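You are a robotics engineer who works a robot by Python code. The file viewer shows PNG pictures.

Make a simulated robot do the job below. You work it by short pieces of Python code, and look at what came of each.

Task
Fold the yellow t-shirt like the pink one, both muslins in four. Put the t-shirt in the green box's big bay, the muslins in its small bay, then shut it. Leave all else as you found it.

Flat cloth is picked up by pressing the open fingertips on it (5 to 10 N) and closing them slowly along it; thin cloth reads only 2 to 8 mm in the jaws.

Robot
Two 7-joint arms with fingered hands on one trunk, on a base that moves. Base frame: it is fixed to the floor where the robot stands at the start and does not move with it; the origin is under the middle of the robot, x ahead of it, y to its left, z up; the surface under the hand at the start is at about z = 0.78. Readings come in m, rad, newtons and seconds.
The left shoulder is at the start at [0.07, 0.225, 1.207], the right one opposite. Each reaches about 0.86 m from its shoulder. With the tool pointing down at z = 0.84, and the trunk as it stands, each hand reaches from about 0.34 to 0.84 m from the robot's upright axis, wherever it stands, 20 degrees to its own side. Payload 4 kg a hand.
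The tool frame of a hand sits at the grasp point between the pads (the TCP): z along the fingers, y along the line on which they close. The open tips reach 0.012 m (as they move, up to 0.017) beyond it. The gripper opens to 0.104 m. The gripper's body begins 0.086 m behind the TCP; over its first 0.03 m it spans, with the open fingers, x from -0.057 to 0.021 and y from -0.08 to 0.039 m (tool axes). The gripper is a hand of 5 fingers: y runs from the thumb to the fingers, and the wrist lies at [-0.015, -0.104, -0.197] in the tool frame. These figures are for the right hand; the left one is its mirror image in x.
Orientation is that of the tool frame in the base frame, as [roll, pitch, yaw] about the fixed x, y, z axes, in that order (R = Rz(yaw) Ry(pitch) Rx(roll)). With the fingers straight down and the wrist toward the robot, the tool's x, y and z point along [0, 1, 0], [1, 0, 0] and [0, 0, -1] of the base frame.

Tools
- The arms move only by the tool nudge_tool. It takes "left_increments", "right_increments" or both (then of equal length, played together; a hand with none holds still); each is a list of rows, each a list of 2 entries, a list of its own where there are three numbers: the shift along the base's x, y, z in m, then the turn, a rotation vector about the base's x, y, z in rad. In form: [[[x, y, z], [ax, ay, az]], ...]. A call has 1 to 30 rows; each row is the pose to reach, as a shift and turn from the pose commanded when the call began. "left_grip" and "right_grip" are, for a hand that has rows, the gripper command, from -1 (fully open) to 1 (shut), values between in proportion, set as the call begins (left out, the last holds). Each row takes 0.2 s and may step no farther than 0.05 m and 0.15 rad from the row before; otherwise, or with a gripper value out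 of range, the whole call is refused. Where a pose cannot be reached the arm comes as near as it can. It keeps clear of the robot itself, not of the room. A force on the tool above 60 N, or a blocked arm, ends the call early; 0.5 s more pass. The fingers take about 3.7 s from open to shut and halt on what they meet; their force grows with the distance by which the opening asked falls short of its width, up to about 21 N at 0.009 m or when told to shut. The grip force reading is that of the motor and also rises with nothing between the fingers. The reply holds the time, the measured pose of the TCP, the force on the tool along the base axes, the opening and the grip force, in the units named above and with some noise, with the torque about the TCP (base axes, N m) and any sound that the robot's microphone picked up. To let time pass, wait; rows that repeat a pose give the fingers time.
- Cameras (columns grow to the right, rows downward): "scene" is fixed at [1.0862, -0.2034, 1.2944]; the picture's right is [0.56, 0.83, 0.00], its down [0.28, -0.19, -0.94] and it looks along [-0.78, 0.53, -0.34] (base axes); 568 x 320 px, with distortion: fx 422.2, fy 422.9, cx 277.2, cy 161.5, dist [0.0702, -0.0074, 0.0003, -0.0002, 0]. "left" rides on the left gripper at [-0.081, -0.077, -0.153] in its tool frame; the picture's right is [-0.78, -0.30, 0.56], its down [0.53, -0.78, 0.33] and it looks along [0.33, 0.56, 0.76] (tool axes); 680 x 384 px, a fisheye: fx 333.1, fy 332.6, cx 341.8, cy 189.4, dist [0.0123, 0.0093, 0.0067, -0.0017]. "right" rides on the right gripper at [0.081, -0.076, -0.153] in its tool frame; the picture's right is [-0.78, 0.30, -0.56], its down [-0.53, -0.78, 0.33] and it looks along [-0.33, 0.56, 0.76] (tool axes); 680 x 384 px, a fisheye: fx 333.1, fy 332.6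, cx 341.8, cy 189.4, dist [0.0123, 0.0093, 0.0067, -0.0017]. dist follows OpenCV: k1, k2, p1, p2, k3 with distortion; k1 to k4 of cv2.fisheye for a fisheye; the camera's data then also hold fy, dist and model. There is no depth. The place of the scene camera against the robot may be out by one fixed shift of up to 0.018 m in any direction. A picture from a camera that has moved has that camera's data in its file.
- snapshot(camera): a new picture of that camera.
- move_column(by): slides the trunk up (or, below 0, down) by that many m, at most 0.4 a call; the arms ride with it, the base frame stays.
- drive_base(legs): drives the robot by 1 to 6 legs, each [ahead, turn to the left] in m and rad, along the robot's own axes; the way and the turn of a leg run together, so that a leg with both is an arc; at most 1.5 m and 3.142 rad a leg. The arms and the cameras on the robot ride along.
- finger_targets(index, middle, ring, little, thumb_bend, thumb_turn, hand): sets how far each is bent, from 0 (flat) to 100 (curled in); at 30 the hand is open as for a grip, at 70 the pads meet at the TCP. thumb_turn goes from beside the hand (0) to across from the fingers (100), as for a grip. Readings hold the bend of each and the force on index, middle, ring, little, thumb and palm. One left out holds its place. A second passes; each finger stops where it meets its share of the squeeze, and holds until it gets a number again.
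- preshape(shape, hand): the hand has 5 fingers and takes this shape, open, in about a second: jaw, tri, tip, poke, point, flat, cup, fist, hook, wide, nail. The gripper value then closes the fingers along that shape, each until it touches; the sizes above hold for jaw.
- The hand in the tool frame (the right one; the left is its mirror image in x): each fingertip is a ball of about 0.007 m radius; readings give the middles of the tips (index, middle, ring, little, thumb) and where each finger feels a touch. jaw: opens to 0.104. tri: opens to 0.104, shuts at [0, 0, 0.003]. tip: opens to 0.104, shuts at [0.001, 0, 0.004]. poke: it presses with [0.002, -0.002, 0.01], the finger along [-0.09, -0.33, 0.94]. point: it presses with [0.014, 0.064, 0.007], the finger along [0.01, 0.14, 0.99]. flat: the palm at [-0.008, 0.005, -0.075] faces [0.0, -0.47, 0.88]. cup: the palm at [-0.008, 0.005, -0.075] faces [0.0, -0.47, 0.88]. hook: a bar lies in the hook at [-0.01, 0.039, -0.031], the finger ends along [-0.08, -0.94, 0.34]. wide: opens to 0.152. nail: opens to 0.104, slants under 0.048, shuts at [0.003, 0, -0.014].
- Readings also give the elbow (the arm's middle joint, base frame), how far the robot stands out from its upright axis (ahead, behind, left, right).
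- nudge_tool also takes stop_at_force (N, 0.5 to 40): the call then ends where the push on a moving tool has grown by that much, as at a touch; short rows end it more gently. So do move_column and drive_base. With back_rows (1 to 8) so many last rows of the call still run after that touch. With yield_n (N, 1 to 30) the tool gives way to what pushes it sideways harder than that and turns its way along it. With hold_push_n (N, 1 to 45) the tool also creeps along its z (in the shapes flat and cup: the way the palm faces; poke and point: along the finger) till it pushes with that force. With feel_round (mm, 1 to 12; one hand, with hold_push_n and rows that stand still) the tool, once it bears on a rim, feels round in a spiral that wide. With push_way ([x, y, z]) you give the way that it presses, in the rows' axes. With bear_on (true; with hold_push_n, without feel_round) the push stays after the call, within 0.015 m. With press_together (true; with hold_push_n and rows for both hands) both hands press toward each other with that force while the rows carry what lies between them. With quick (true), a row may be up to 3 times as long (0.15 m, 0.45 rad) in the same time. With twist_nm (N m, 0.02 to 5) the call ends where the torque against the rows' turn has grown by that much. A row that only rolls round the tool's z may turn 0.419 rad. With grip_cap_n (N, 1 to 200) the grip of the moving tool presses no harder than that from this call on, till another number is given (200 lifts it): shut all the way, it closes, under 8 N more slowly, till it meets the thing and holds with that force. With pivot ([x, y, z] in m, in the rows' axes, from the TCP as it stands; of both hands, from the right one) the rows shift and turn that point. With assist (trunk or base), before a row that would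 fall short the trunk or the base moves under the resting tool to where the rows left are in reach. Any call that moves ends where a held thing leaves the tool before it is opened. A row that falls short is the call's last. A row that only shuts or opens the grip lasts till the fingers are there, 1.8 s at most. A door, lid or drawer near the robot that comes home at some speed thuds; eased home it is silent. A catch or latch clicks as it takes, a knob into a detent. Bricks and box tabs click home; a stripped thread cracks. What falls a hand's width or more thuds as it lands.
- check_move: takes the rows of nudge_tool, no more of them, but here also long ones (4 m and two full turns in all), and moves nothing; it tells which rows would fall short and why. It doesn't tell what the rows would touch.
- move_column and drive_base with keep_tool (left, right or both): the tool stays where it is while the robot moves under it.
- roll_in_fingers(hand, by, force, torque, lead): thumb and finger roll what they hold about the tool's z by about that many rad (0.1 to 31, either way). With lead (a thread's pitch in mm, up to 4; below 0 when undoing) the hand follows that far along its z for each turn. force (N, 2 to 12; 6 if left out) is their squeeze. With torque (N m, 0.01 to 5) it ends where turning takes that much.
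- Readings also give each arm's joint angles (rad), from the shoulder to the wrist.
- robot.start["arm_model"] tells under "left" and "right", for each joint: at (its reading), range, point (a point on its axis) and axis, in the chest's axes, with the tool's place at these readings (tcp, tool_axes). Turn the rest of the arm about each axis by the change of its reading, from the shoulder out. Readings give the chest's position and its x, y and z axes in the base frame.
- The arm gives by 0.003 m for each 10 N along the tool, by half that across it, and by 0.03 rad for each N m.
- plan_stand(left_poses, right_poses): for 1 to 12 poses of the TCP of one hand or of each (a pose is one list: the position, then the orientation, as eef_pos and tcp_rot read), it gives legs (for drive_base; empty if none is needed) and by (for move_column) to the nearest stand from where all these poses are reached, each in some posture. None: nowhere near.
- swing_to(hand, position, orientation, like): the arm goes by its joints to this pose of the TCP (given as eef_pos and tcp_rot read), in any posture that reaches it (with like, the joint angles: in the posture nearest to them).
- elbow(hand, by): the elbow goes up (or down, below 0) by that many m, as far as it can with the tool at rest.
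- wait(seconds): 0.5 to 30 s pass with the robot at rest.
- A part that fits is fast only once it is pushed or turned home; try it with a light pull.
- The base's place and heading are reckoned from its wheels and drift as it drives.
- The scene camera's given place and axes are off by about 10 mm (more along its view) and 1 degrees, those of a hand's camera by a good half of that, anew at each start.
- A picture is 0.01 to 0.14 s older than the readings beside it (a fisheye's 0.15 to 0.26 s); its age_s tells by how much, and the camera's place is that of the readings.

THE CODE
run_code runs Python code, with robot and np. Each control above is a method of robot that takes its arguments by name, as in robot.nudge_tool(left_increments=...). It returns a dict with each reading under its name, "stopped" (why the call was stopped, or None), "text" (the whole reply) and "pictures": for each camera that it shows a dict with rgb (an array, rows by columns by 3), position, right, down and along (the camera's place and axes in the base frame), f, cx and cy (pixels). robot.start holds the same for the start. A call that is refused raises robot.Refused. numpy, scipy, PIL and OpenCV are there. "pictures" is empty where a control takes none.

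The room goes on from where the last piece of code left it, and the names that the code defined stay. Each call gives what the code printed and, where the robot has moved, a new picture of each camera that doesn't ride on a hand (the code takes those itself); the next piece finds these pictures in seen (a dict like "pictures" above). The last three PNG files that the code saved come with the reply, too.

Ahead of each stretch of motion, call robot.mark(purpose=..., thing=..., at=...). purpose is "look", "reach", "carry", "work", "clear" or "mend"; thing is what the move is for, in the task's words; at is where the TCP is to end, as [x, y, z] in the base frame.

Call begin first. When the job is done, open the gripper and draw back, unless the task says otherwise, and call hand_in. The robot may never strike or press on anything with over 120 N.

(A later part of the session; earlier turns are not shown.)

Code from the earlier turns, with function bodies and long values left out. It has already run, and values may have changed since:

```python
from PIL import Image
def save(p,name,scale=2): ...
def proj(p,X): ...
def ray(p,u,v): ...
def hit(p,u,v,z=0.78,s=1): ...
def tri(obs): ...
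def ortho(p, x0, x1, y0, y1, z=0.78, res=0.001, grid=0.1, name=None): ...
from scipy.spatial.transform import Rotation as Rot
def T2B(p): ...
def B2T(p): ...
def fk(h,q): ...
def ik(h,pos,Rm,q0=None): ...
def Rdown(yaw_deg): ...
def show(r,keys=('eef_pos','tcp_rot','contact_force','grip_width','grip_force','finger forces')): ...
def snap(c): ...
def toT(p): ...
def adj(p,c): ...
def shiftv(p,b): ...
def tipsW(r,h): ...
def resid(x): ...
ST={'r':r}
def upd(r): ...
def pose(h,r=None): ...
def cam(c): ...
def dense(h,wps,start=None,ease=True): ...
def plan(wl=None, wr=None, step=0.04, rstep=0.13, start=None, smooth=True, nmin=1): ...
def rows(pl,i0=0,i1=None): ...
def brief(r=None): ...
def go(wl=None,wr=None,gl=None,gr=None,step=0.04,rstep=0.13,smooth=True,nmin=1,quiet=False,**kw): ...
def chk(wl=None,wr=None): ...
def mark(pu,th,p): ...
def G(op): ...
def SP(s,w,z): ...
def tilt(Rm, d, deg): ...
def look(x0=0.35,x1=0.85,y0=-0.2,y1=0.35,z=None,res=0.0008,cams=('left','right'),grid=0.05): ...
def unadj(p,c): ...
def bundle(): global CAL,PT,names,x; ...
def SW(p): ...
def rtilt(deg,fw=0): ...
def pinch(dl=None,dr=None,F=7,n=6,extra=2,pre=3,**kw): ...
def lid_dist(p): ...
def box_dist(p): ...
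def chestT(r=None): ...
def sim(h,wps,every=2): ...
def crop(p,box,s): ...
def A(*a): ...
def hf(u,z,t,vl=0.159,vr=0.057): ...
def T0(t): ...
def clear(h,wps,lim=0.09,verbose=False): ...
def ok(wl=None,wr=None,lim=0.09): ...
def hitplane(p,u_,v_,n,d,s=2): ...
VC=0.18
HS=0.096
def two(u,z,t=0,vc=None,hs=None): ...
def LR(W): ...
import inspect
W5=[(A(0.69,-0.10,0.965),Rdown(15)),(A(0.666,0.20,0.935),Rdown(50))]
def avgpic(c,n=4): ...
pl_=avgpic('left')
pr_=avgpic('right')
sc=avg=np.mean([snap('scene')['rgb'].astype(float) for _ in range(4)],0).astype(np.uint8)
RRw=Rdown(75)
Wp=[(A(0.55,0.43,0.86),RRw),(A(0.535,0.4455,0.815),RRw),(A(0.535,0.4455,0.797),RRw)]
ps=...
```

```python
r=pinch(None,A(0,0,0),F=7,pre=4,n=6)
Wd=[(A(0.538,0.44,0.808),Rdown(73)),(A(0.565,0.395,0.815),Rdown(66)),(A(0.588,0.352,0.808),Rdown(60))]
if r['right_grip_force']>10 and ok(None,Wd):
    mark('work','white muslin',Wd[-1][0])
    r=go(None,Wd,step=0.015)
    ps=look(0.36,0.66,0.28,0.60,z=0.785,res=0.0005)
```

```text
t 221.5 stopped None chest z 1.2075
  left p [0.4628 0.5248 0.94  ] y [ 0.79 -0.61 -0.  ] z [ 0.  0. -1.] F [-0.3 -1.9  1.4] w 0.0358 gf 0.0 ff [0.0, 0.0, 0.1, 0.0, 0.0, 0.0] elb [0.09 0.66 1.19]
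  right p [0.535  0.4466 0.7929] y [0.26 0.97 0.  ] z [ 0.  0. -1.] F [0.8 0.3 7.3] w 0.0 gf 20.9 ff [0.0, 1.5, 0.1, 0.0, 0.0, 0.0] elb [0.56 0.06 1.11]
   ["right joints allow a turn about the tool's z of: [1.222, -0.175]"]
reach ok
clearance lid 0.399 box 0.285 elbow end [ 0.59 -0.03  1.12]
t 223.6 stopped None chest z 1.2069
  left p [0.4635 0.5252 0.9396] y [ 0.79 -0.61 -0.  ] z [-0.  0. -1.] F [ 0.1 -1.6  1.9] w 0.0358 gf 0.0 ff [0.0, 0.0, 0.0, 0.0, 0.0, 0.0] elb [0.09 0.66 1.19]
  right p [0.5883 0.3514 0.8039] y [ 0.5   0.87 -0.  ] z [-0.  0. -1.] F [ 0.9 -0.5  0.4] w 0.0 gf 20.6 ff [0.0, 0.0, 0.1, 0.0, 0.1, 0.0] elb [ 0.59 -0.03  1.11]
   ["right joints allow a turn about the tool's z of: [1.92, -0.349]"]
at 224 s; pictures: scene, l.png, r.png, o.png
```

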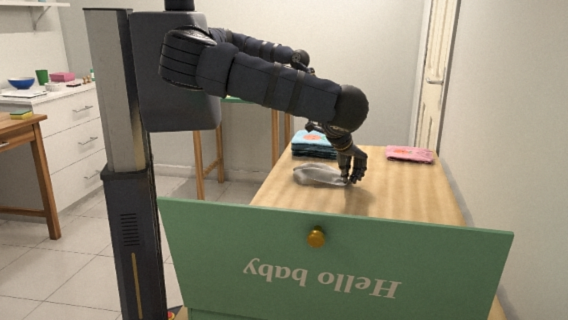

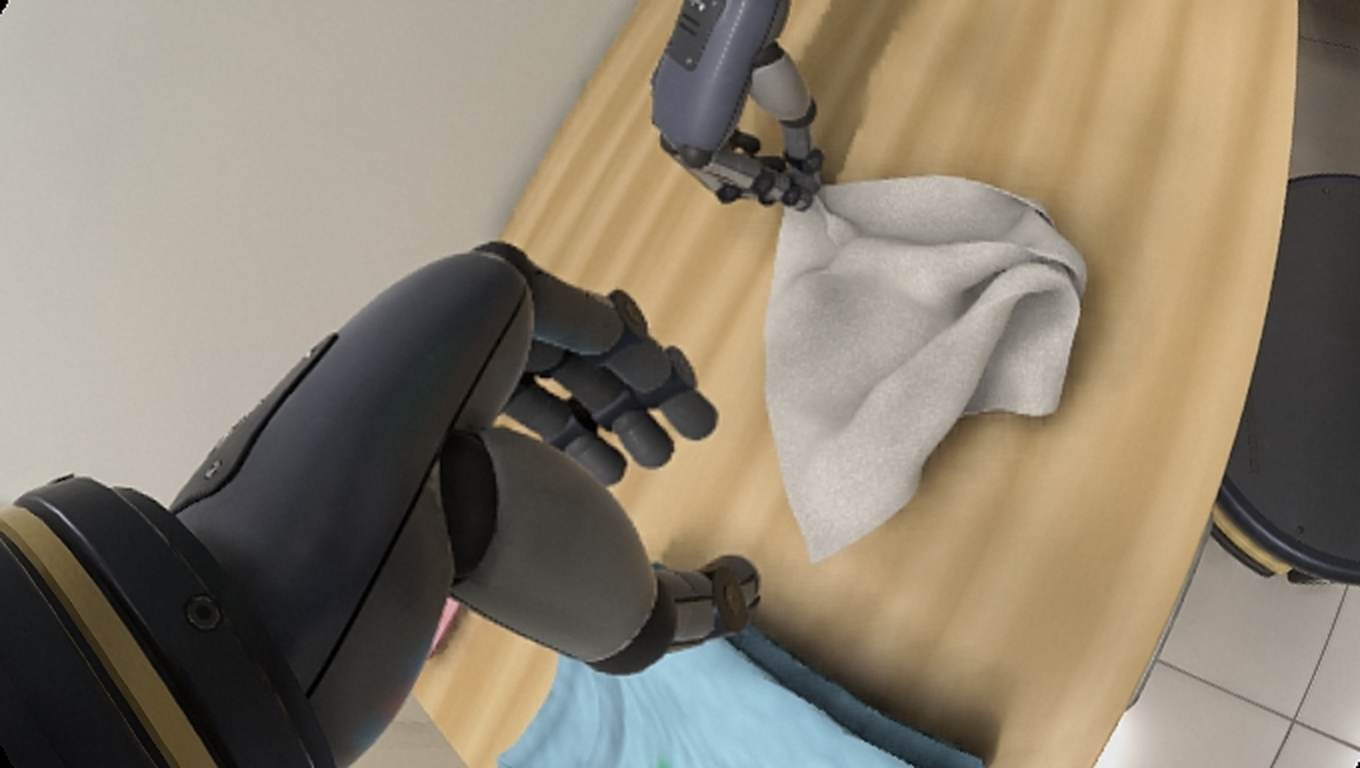

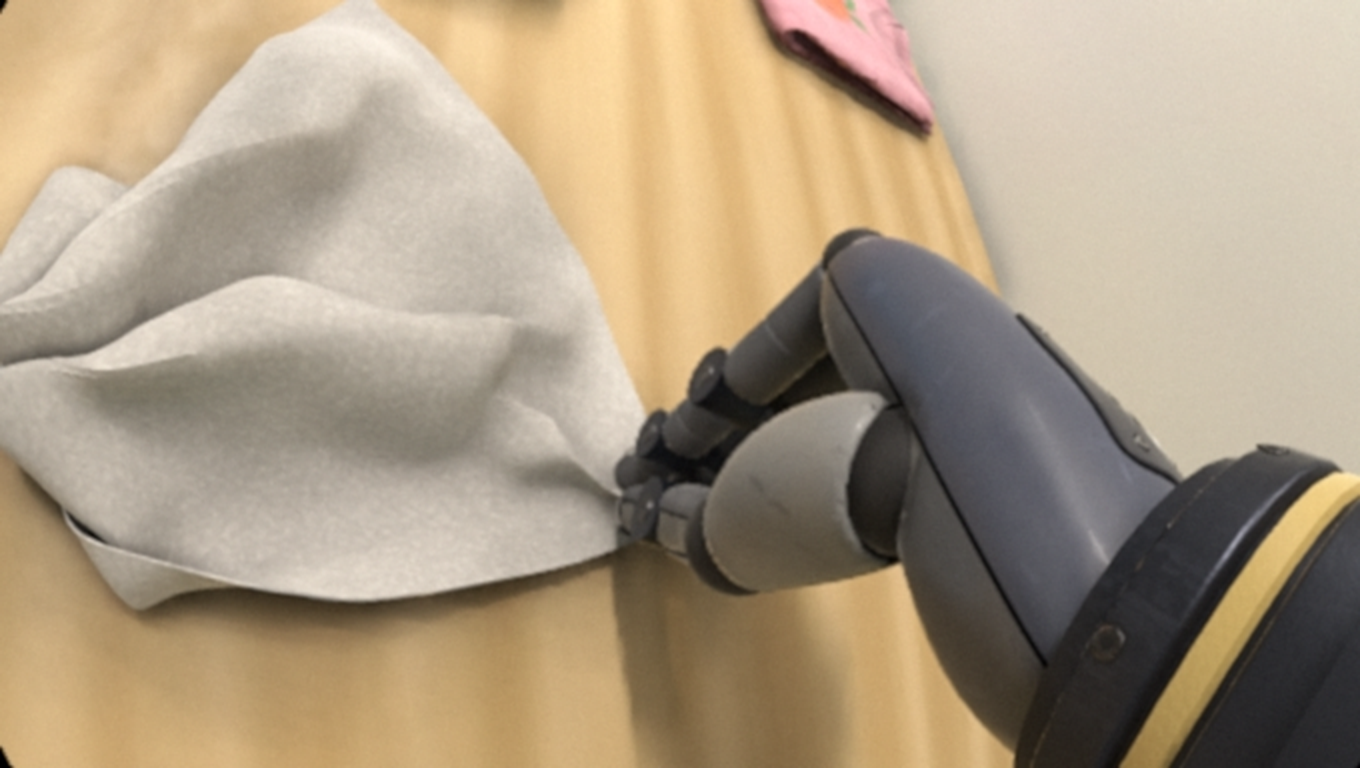

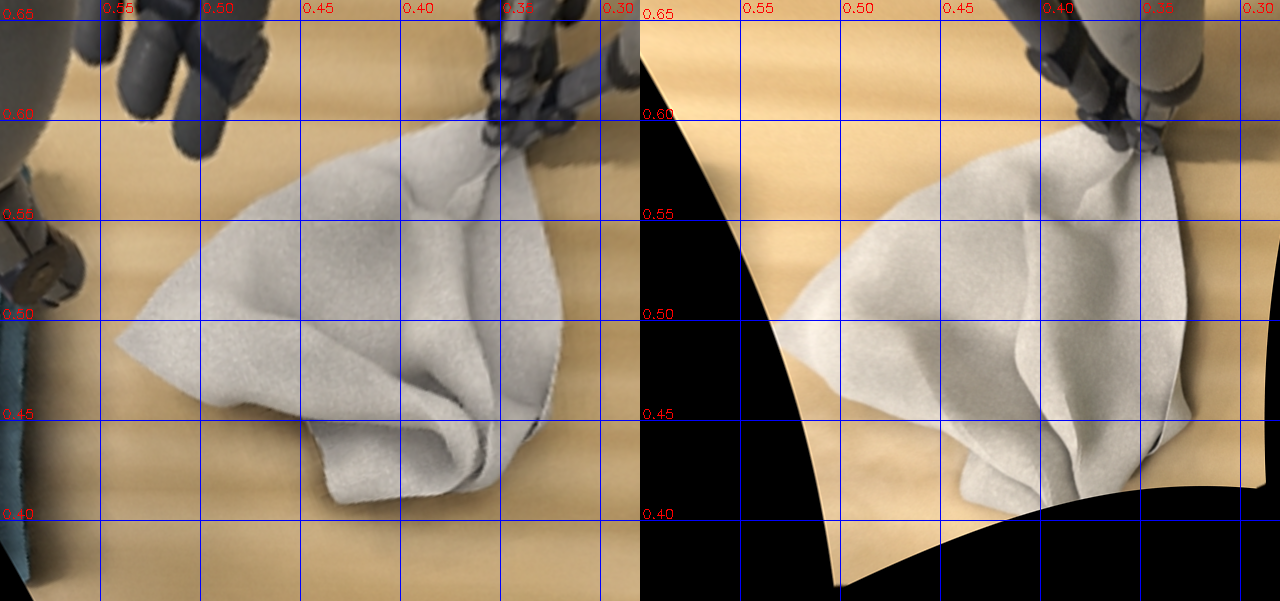

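```python
RLw=Rdown(8)
Wp=[(A(0.485,0.505,0.87),Rdown(-5)),(A(0.4925,0.507,0.82),RLw),(A(0.4925,0.507,0.797),RLw)]
if ok(Wp,None):
    mark('reach','white muslin',A(0.4925,0.507,0.793))
    r=go(Wp,None,step=0.025)
    print(tipsW(r,'left'))
    ps=look(0.36,0.66,0.28,0.60,z=0.783,res=0.0005)
```

```text
reach ok
t 225.7 stopped None chest z 1.207
  left p [0.4926 0.507  0.7962] y [ 0.99  0.14 -0.  ] z [-0. -0. -1.] F [ 1.  -0.4  2.1] w 0.0358 gf 0.1 ff [0.1, 0.0, 0.1, 0.0, 0.0, 0.1] elb [0.14 0.65 1.13]
  right p [0.5875 0.3513 0.8035] y [ 0.5   0.87 -0.  ] z [-0. -0. -1.] F [-0.1  0.1 -0.4] w 0.0 gf 21.3 ff [0.0, 0.0, 0.1, 0.1, 0.1, 0.0] elb [ 0.59 -0.03  1.11]
   ["left joints allow a turn about the tool's z of: [0.349, -2.269]"]
[[0.5183 0.5046 0.7924]
 [0.5163 0.521  0.7923]
 [0.5146 0.5377 0.796 ]
 [0.5121 0.5536 0.8078]
 [0.4675 0.5041 0.7933]]
at 226 s; pictures: scene, l.png, r.png, o.png
```

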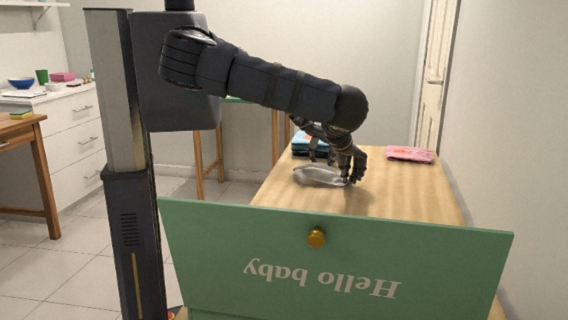

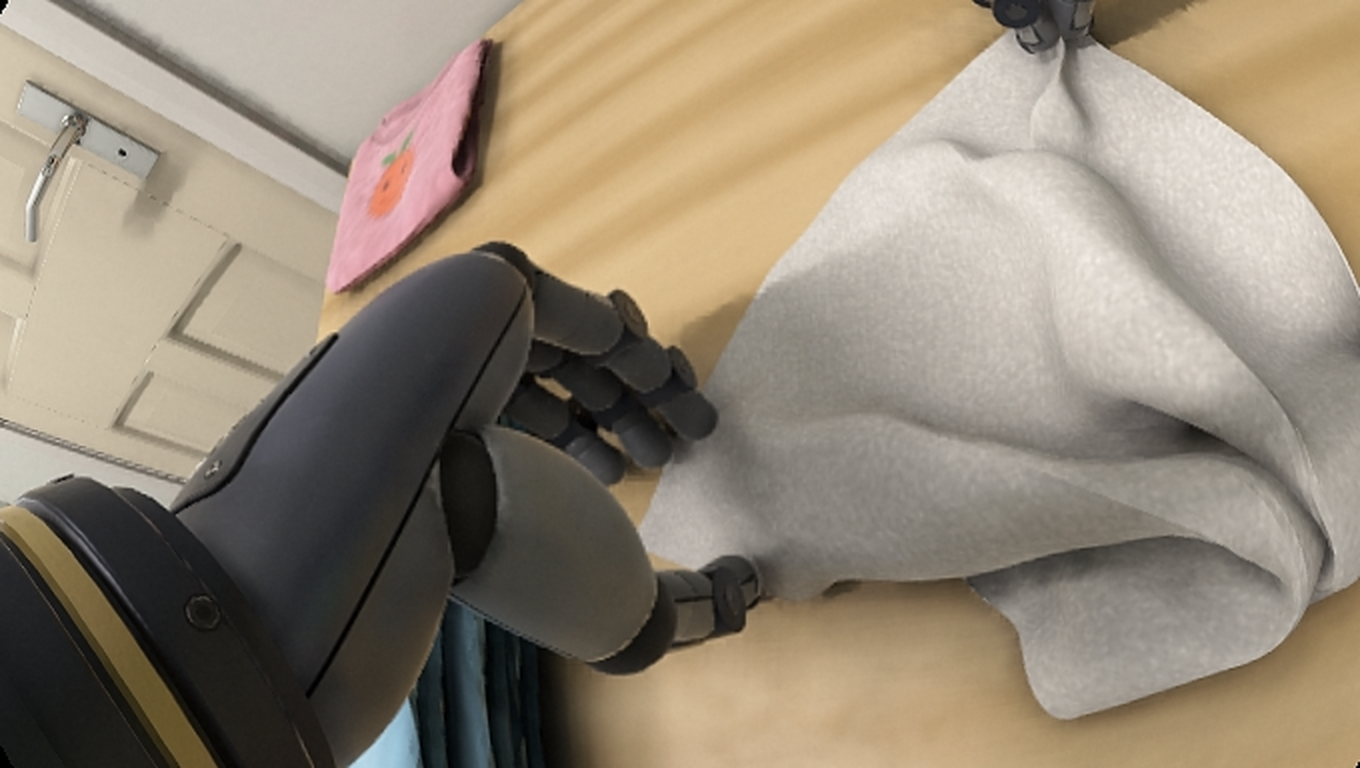

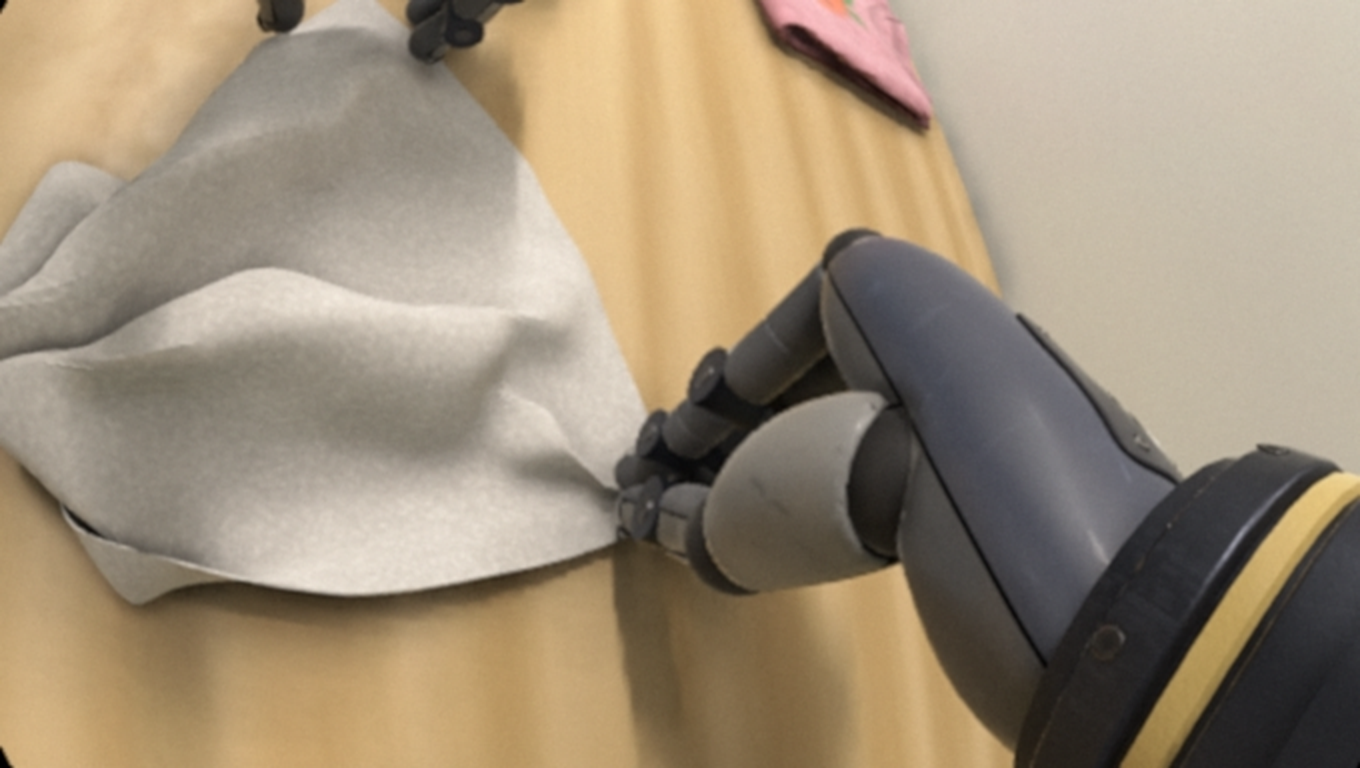

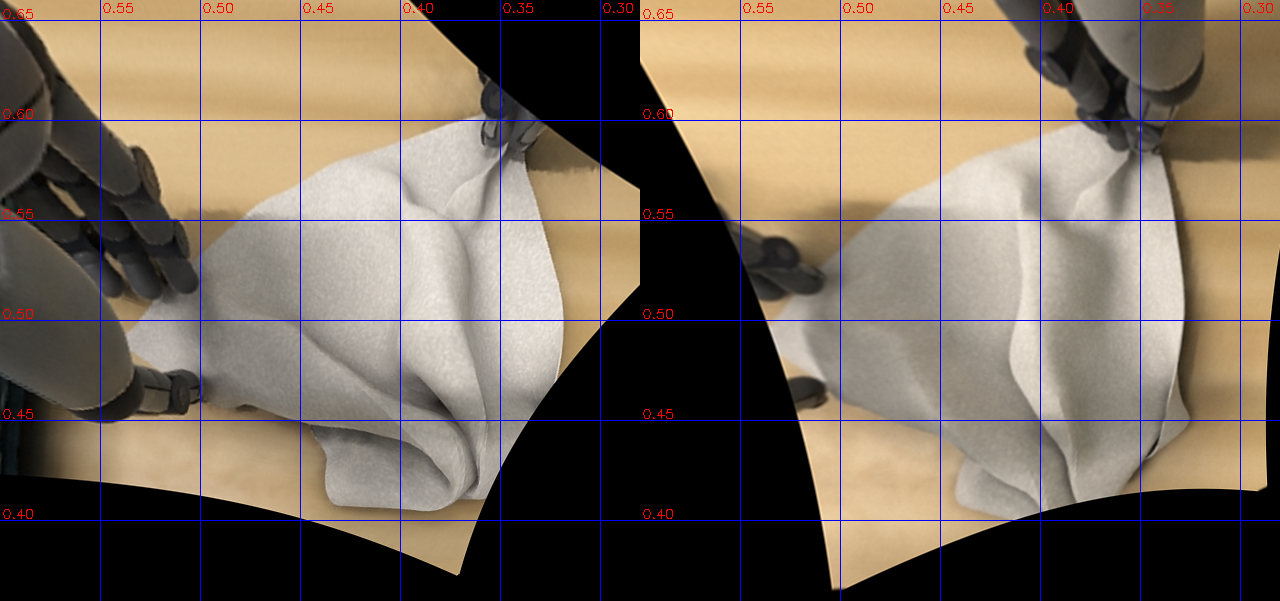

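```python
print(VC,HS)
r=go([(A(0.4945,0.505,0.7955),RLw)],None,quiet=True)
r=pinch(A(0,0,0),None,F=7,pre=4,n=6)
mark('work','white muslin',A(0.47,0.42,1.07))
r=go([(A(0.494,0.495,0.85),Rdown(7))],[(A(0.586,0.342,0.85),Rdown(59))],step=0.02)
```

```text
0.18 0.096
t 230.8 stopped None chest z 1.207
  left p [0.4953 0.5038 0.7924] y [0.99 0.14 0.01] z [ 0.01  0.01 -1.  ] F [ 2.  -2.1  7. ] w 0.0 gf 20.6 ff [0.1, 0.1, 0.0, 0.1, 0.0, 0.0] elb [0.15 0.65 1.12]
  right p [0.5871 0.3508 0.8038] y [ 0.5   0.87 -0.  ] z [-0.01 -0.   -1.  ] F [-0.4  0.4 -0.2] w 0.0 gf 21.4 ff [0.0, 0.0, 0.0, 0.0, 0.0, 0.1] elb [ 0.59 -0.03  1.11]
   ["left joints allow a turn about the tool's z of: [0.524, -2.269]"]
t 231.8 stopped None chest z 1.2066
  left p [0.4923 0.4956 0.8472] y [ 0.99  0.12 -0.  ] z [-0. -0. -1.] F [-0.3  1.5  1.4] w 0.0 gf 20.9 ff [0.1, 0.0, 0.1, 0.0, 0.1, 0.0] elb [0.14 0.65 1.14]
  right p [0.5863 0.342  0.8501] y [0.51 0.86 0.  ] z [ 0. -0. -1.] F [-1.3 -1.5 -0.1] w 0.0 gf 21.5 ff [0.0, 0.1, 0.0, 0.0, 0.0, 0.1] elb [ 0.6  -0.05  1.14]
   ["left joints allow a turn about the tool's z of: [0.524, -2.094]", "right joints allow a turn about the tool's z of: [2.269, -0.524]"]
at 232 s; pictures: scene
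```

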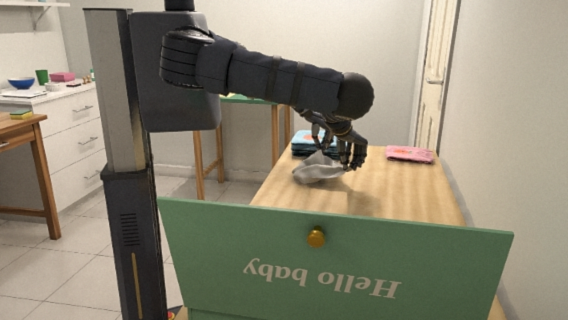

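```python
bx=ST['r']['robot x, y, heading']; Bc=B2T([bx[0],bx[1],0]); dth=bx[2]-0.747
Rz=Rot.from_rotvec([0,0,dth]).as_matrix()
def turned(w): return (Bc+Rz@(w[0]-Bc),Rz@w[1])
HSW=0.091
L1,R1=two(0.57,1.07,0,hs=HSW)
L1t,R1t=turned(L1),turned(R1)
print(L1t[0],R1t[0],dth)
pL,RmL=pose('left'); pR,RmR=pose('right')
wl=[((pL+L1t[0])/2,Rdown(2)),L1t]; wr=[((pR+R1t[0])/2,Rdown(54.5)),R1t]
print(np.linalg.norm(wl[0][0]-wr[0][0]))
if ok(wl,wr):
    r=go(wl,wr,step=0.03,quiet=True)
    r=upd(robot.drive_base(legs=[[0,-dth]])); brief(r); print(r['robot x, y, heading'])
    ps=look(0.36,0.86,-0.05,0.45,z=0.783)
    sc=snap('scene'); Image.fromarray(sc['rgb'][40:220,240:440]).resize((1000,900),Image.BICUBIC).save('o.png')
```

```text
[0.4716 0.4229 1.07  ] [0.5401 0.2543 1.07  ] 0.386
0.18042259801047195
reach ok
clearance lid 0.389 box 0.301 elbow end [ 0.6  -0.12  1.27]
t 236.1 stopped None chest z 1.2075
  left p [0.5696 0.2743 1.069 ] y [ 0.91 -0.42  0.  ] z [ 0. -0. -1.] F [ 1.1 -0.9  0.7] w 0.0 gf 21.4 ff [0.1, 0.0, 0.0, 0.0, 0.1, 0.0] elb [0.36 0.61 1.22]
  right p [0.5696 0.0925 1.069 ] y [ 0.88  0.47 -0.  ] z [-0. -0. -1.] F [-1.4 -0.8  0.4] w 0.0 gf 21.3 ff [0.0, 0.0, 0.0, 0.1, 0.1, 0.0] elb [ 0.49 -0.28  1.27]
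[0.0321, 0.1624, 0.753]
at 238 s; pictures: scene, l.png, r.png, o.png
```

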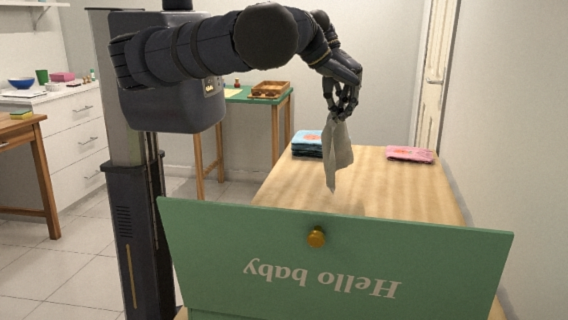

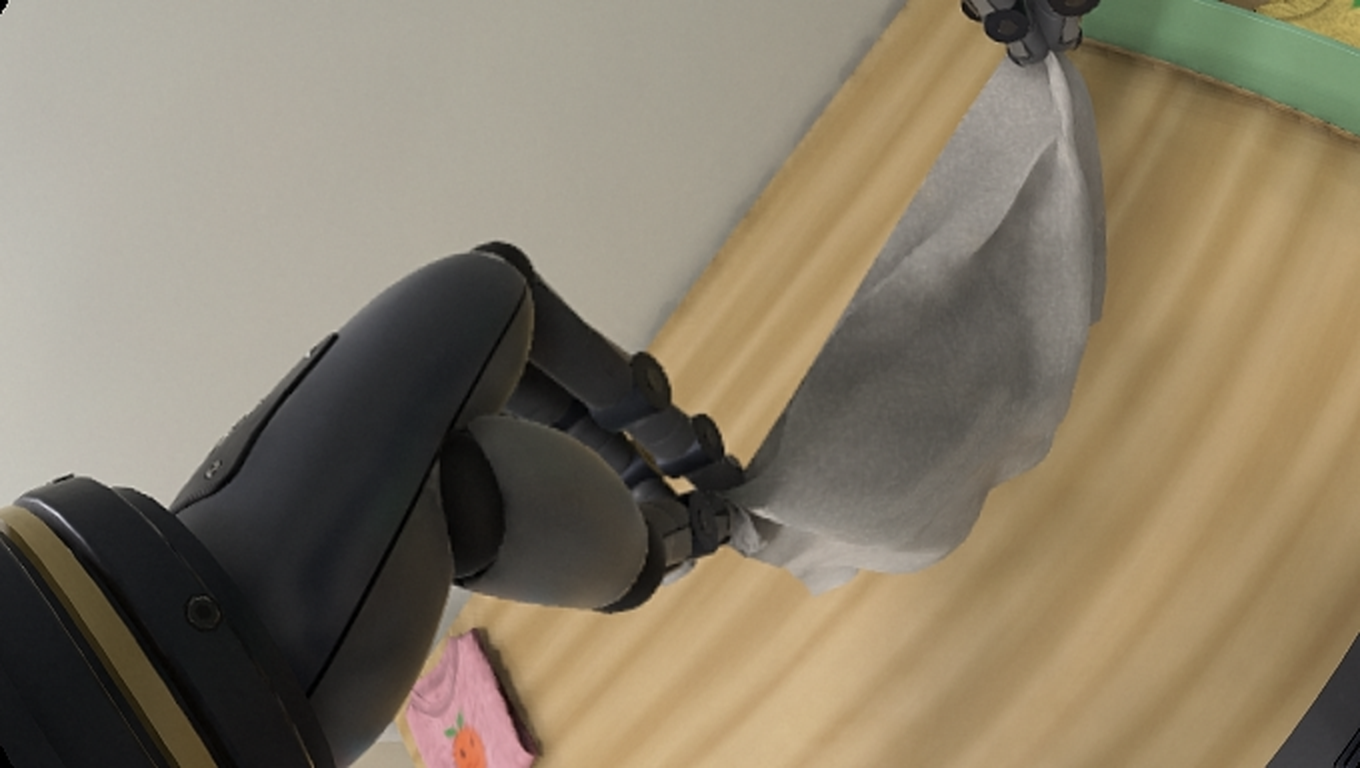

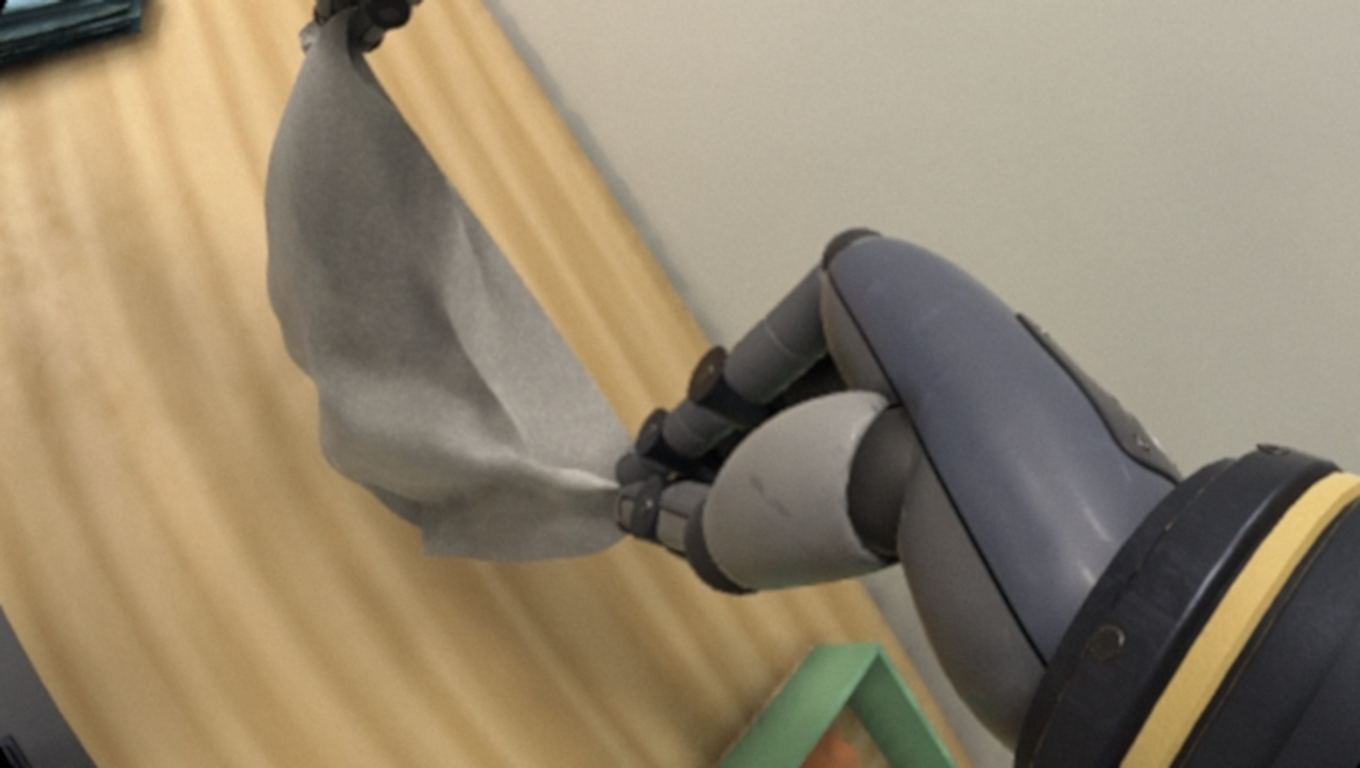

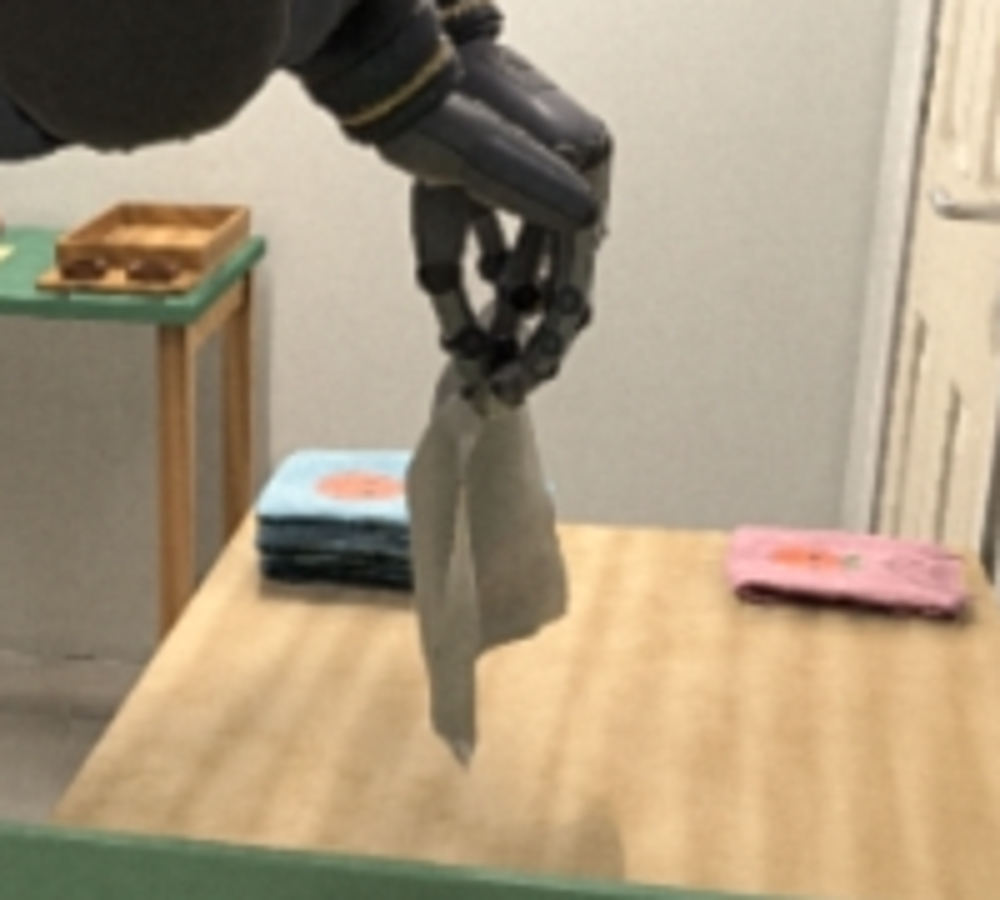

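```python
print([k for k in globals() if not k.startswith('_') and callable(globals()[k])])
scT=toT(snap('scene'))
pl_=avgpic('left'); pr_=avgpic('right')
sc=np.mean([snap('scene')['rgb'].astype(float) for _ in range(6)],0).astype(np.uint8)
Image.fromarray(sc[100:205,305:375]).resize((700,1050),Image.BICUBIC).save('s.png')
Image.fromarray(pl_['rgb'][10:310,340:580]).resize((960,1200),Image.BICUBIC).save('l.png')
Image.fromarray(pr_['rgb'][0:300,110:350]).resize((960,1200),Image.BICUBIC).save('r.png')
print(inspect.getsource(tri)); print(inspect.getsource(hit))
```

```text
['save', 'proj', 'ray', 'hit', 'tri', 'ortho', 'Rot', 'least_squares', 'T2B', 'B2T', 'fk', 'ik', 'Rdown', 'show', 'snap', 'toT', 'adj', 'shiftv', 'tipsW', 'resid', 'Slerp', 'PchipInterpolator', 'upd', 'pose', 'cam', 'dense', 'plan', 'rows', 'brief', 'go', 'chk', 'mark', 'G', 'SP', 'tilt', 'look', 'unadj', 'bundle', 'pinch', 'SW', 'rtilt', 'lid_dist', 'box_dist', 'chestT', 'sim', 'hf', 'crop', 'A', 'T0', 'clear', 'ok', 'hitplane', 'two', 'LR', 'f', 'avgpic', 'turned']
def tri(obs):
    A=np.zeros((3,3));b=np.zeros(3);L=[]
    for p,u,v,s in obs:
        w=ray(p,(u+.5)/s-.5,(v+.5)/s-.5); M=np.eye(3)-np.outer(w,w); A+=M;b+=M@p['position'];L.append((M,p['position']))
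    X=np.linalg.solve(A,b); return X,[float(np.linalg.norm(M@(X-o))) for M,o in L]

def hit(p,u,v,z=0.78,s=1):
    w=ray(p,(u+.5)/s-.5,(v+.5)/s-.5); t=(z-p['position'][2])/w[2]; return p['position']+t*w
at 238 s; pictures: s.png, l.png, r.png
```

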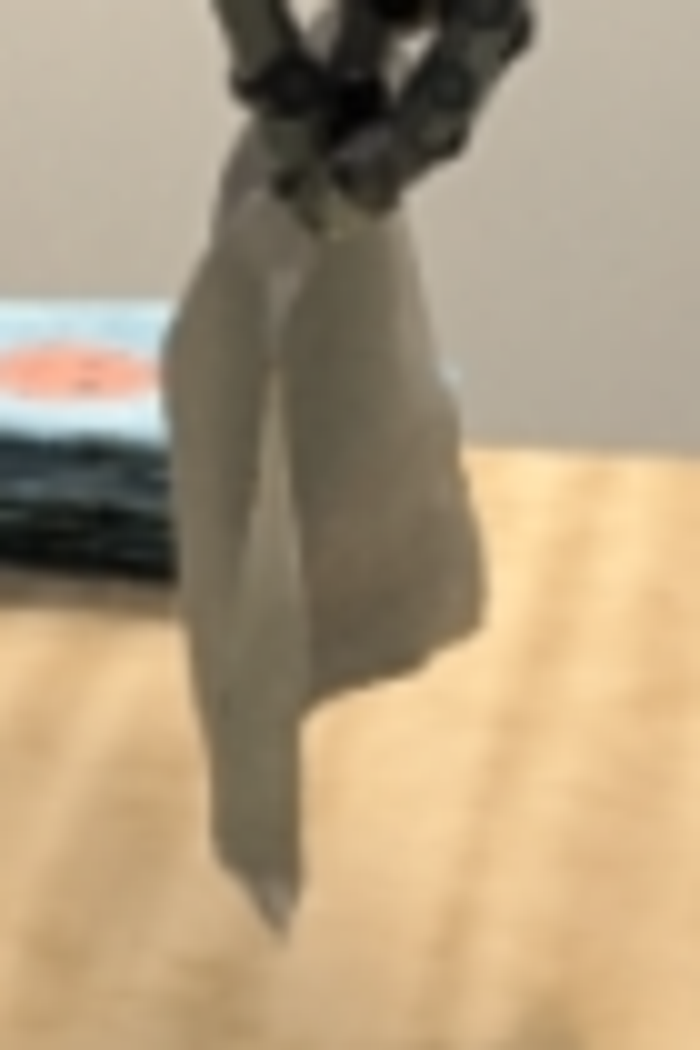

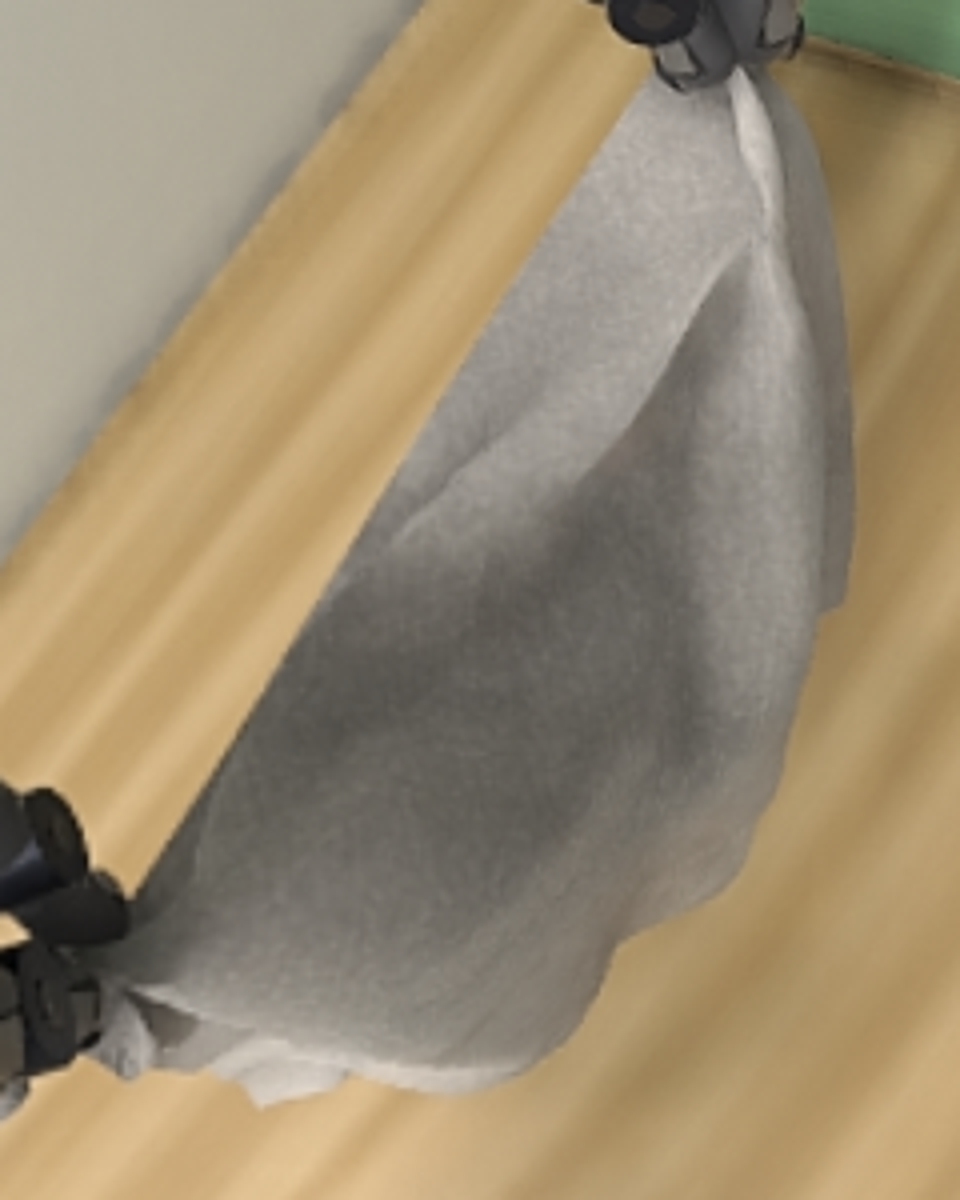

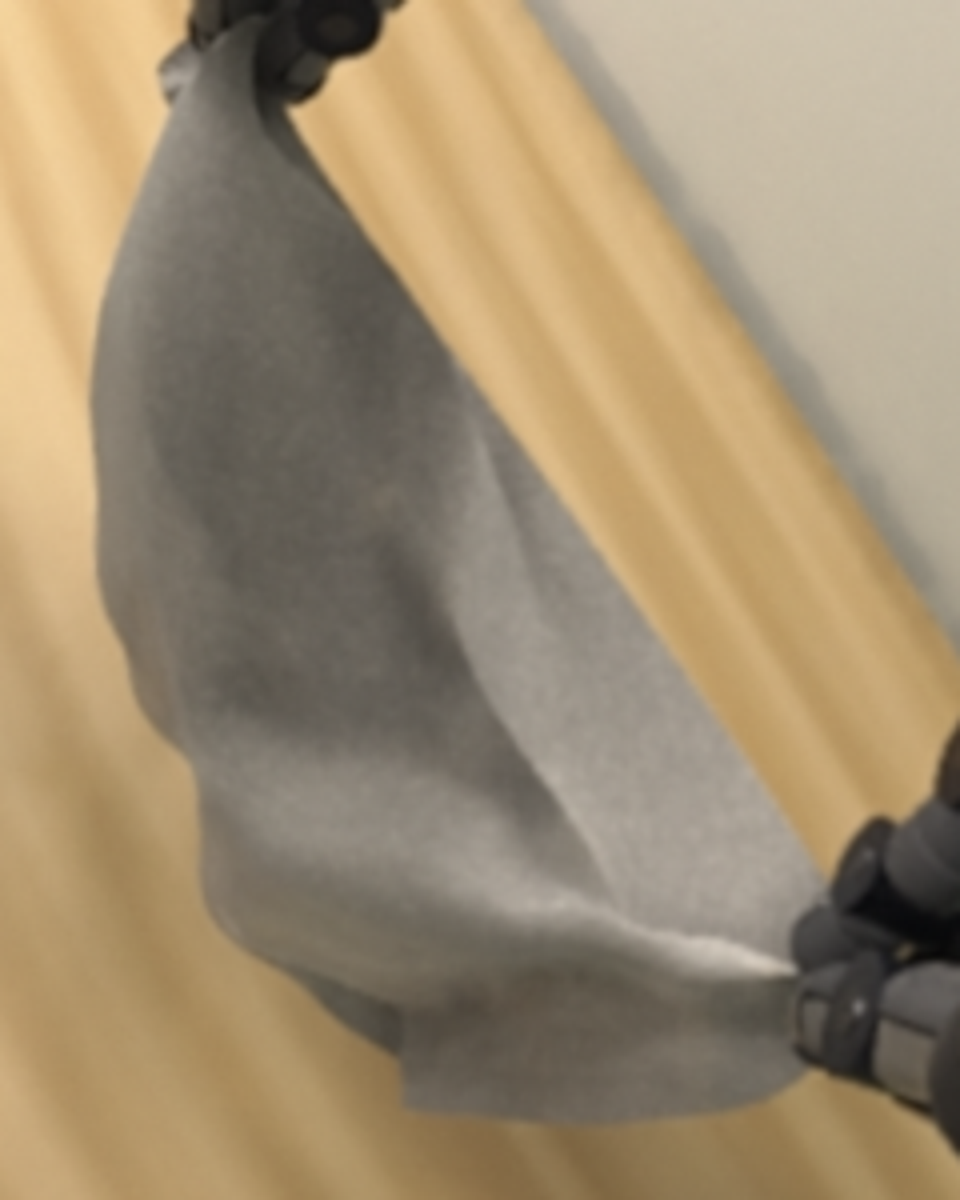

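```python
def Lp(x,y): return (pl_,340+(x+.5)/4-.5,10+(y+.5)/4-.5,1)
def Rp(x,y): return (pr_,110+(x+.5)/4-.5,(y+.5)/4-.5,1)
def Sp(x,y): return (scT,305+(x+.5)/10-.5,100+(y+.5)/10-.5,1)
print('right bottom',tri([Lp(843,605),Rp(407,1108)]), tri([Lp(843,605),Rp(407,1108),Sp(283,942)]))
print('left bottom',tri([Lp(262,1108),Sp(484,625)]))
print('belly',tri([Lp(735,880),Rp(215,920)]), tri([Lp(620,945),Rp(192,760)]))
for q in [A(0.57,0.0925,1.058),A(0.57,0.274,1.058),A(0.57,0.07,0.85),A(0.57,0.30,0.85),A(0.6,0.30,0.85)]:
    uv=np.ravel(proj(scT,q[None])[:2]) if False else proj(scT,q[None])
    print(q,uv)
```

```text
right bottom (array([0.5505, 0.1069, 0.8814]), [0.0003994490734724885, 0.0003994490734724846]) (array([0.5636, 0.1009, 0.8495]), [0.00820634697765849, 0.0064843859521551825, 0.010197811626943434])
left bottom (array([0.6093, 0.3109, 0.864 ]), [0.0010835525721632625, 0.0010835525721629622])
belly (array([0.5423, 0.1786, 0.8444]), [1.3048038290663193e-05, 1.3048038290739814e-05]) (array([0.5517, 0.2139, 0.8758]), [0.0005018088686719508, 0.0005018088686719678])
[0.57   0.0925 1.058 ] [[334.8157 114.4379]]
[0.57  0.274 1.058] [[341.6131  99.0976]]
[0.57 0.07 0.85] [[329.9576 198.8421]]
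[0.57 0.3  0.85] [[338.6467 166.8134]]
[0.6  0.3  0.85] [[348.8713 167.6313]]
at 238 s; pictures: none, as the robot has not moved
```

```python
def two_(u,z,t=0): return two(u,z,t,vc=0.183,hs=0.091)
W=[two_(.555,1.035),two_(.552,1.005),two_(.59,.992),two_(.64,.977),two_(.695,.935,3),two_(.745,.88,6),two_(.77,.85,6)]
wl,wr=LR(W)
mark('work','white muslin',W[-1][1][0])
if ok(wl,wr):
    r=go(wl,wr,step=0.022)
    ps=look(0.5,0.86,0.0,0.36,z=0.783,res=0.0006)
```

```text
reach ok
clearance lid 0.237 box 0.248 elbow end [ 0.52 -0.2   1.14]
t 241.8 stopped None chest z 1.2072
  left p [0.769  0.2727 0.8501] y [ 0.9  -0.42 -0.09] z [-0.1  -0.   -0.99] F [ 1.2 -0.4  5.1] w 0.0 gf 20.8 ff [0.0, 0.1, 0.0, 0.1, 0.1, 0.1] elb [0.46 0.51 1.13]
  right p [0.7695 0.0909 0.8502] y [ 0.88  0.47 -0.09] z [-0.1  -0.   -0.99] F [-1.5 -0.4 -0.2] w 0.0 gf 21.6 ff [0.1, 0.0, 0.0, 0.0, 0.1, 0.1] elb [ 0.52 -0.2   1.14]
   ["left joints allow a turn about the tool's z of: [1.222, -2.269]", "right joints allow a turn about the tool's z of: [1.571, -1.047]"]
at 242 s; pictures: scene, l.png, r.png, o.png
```

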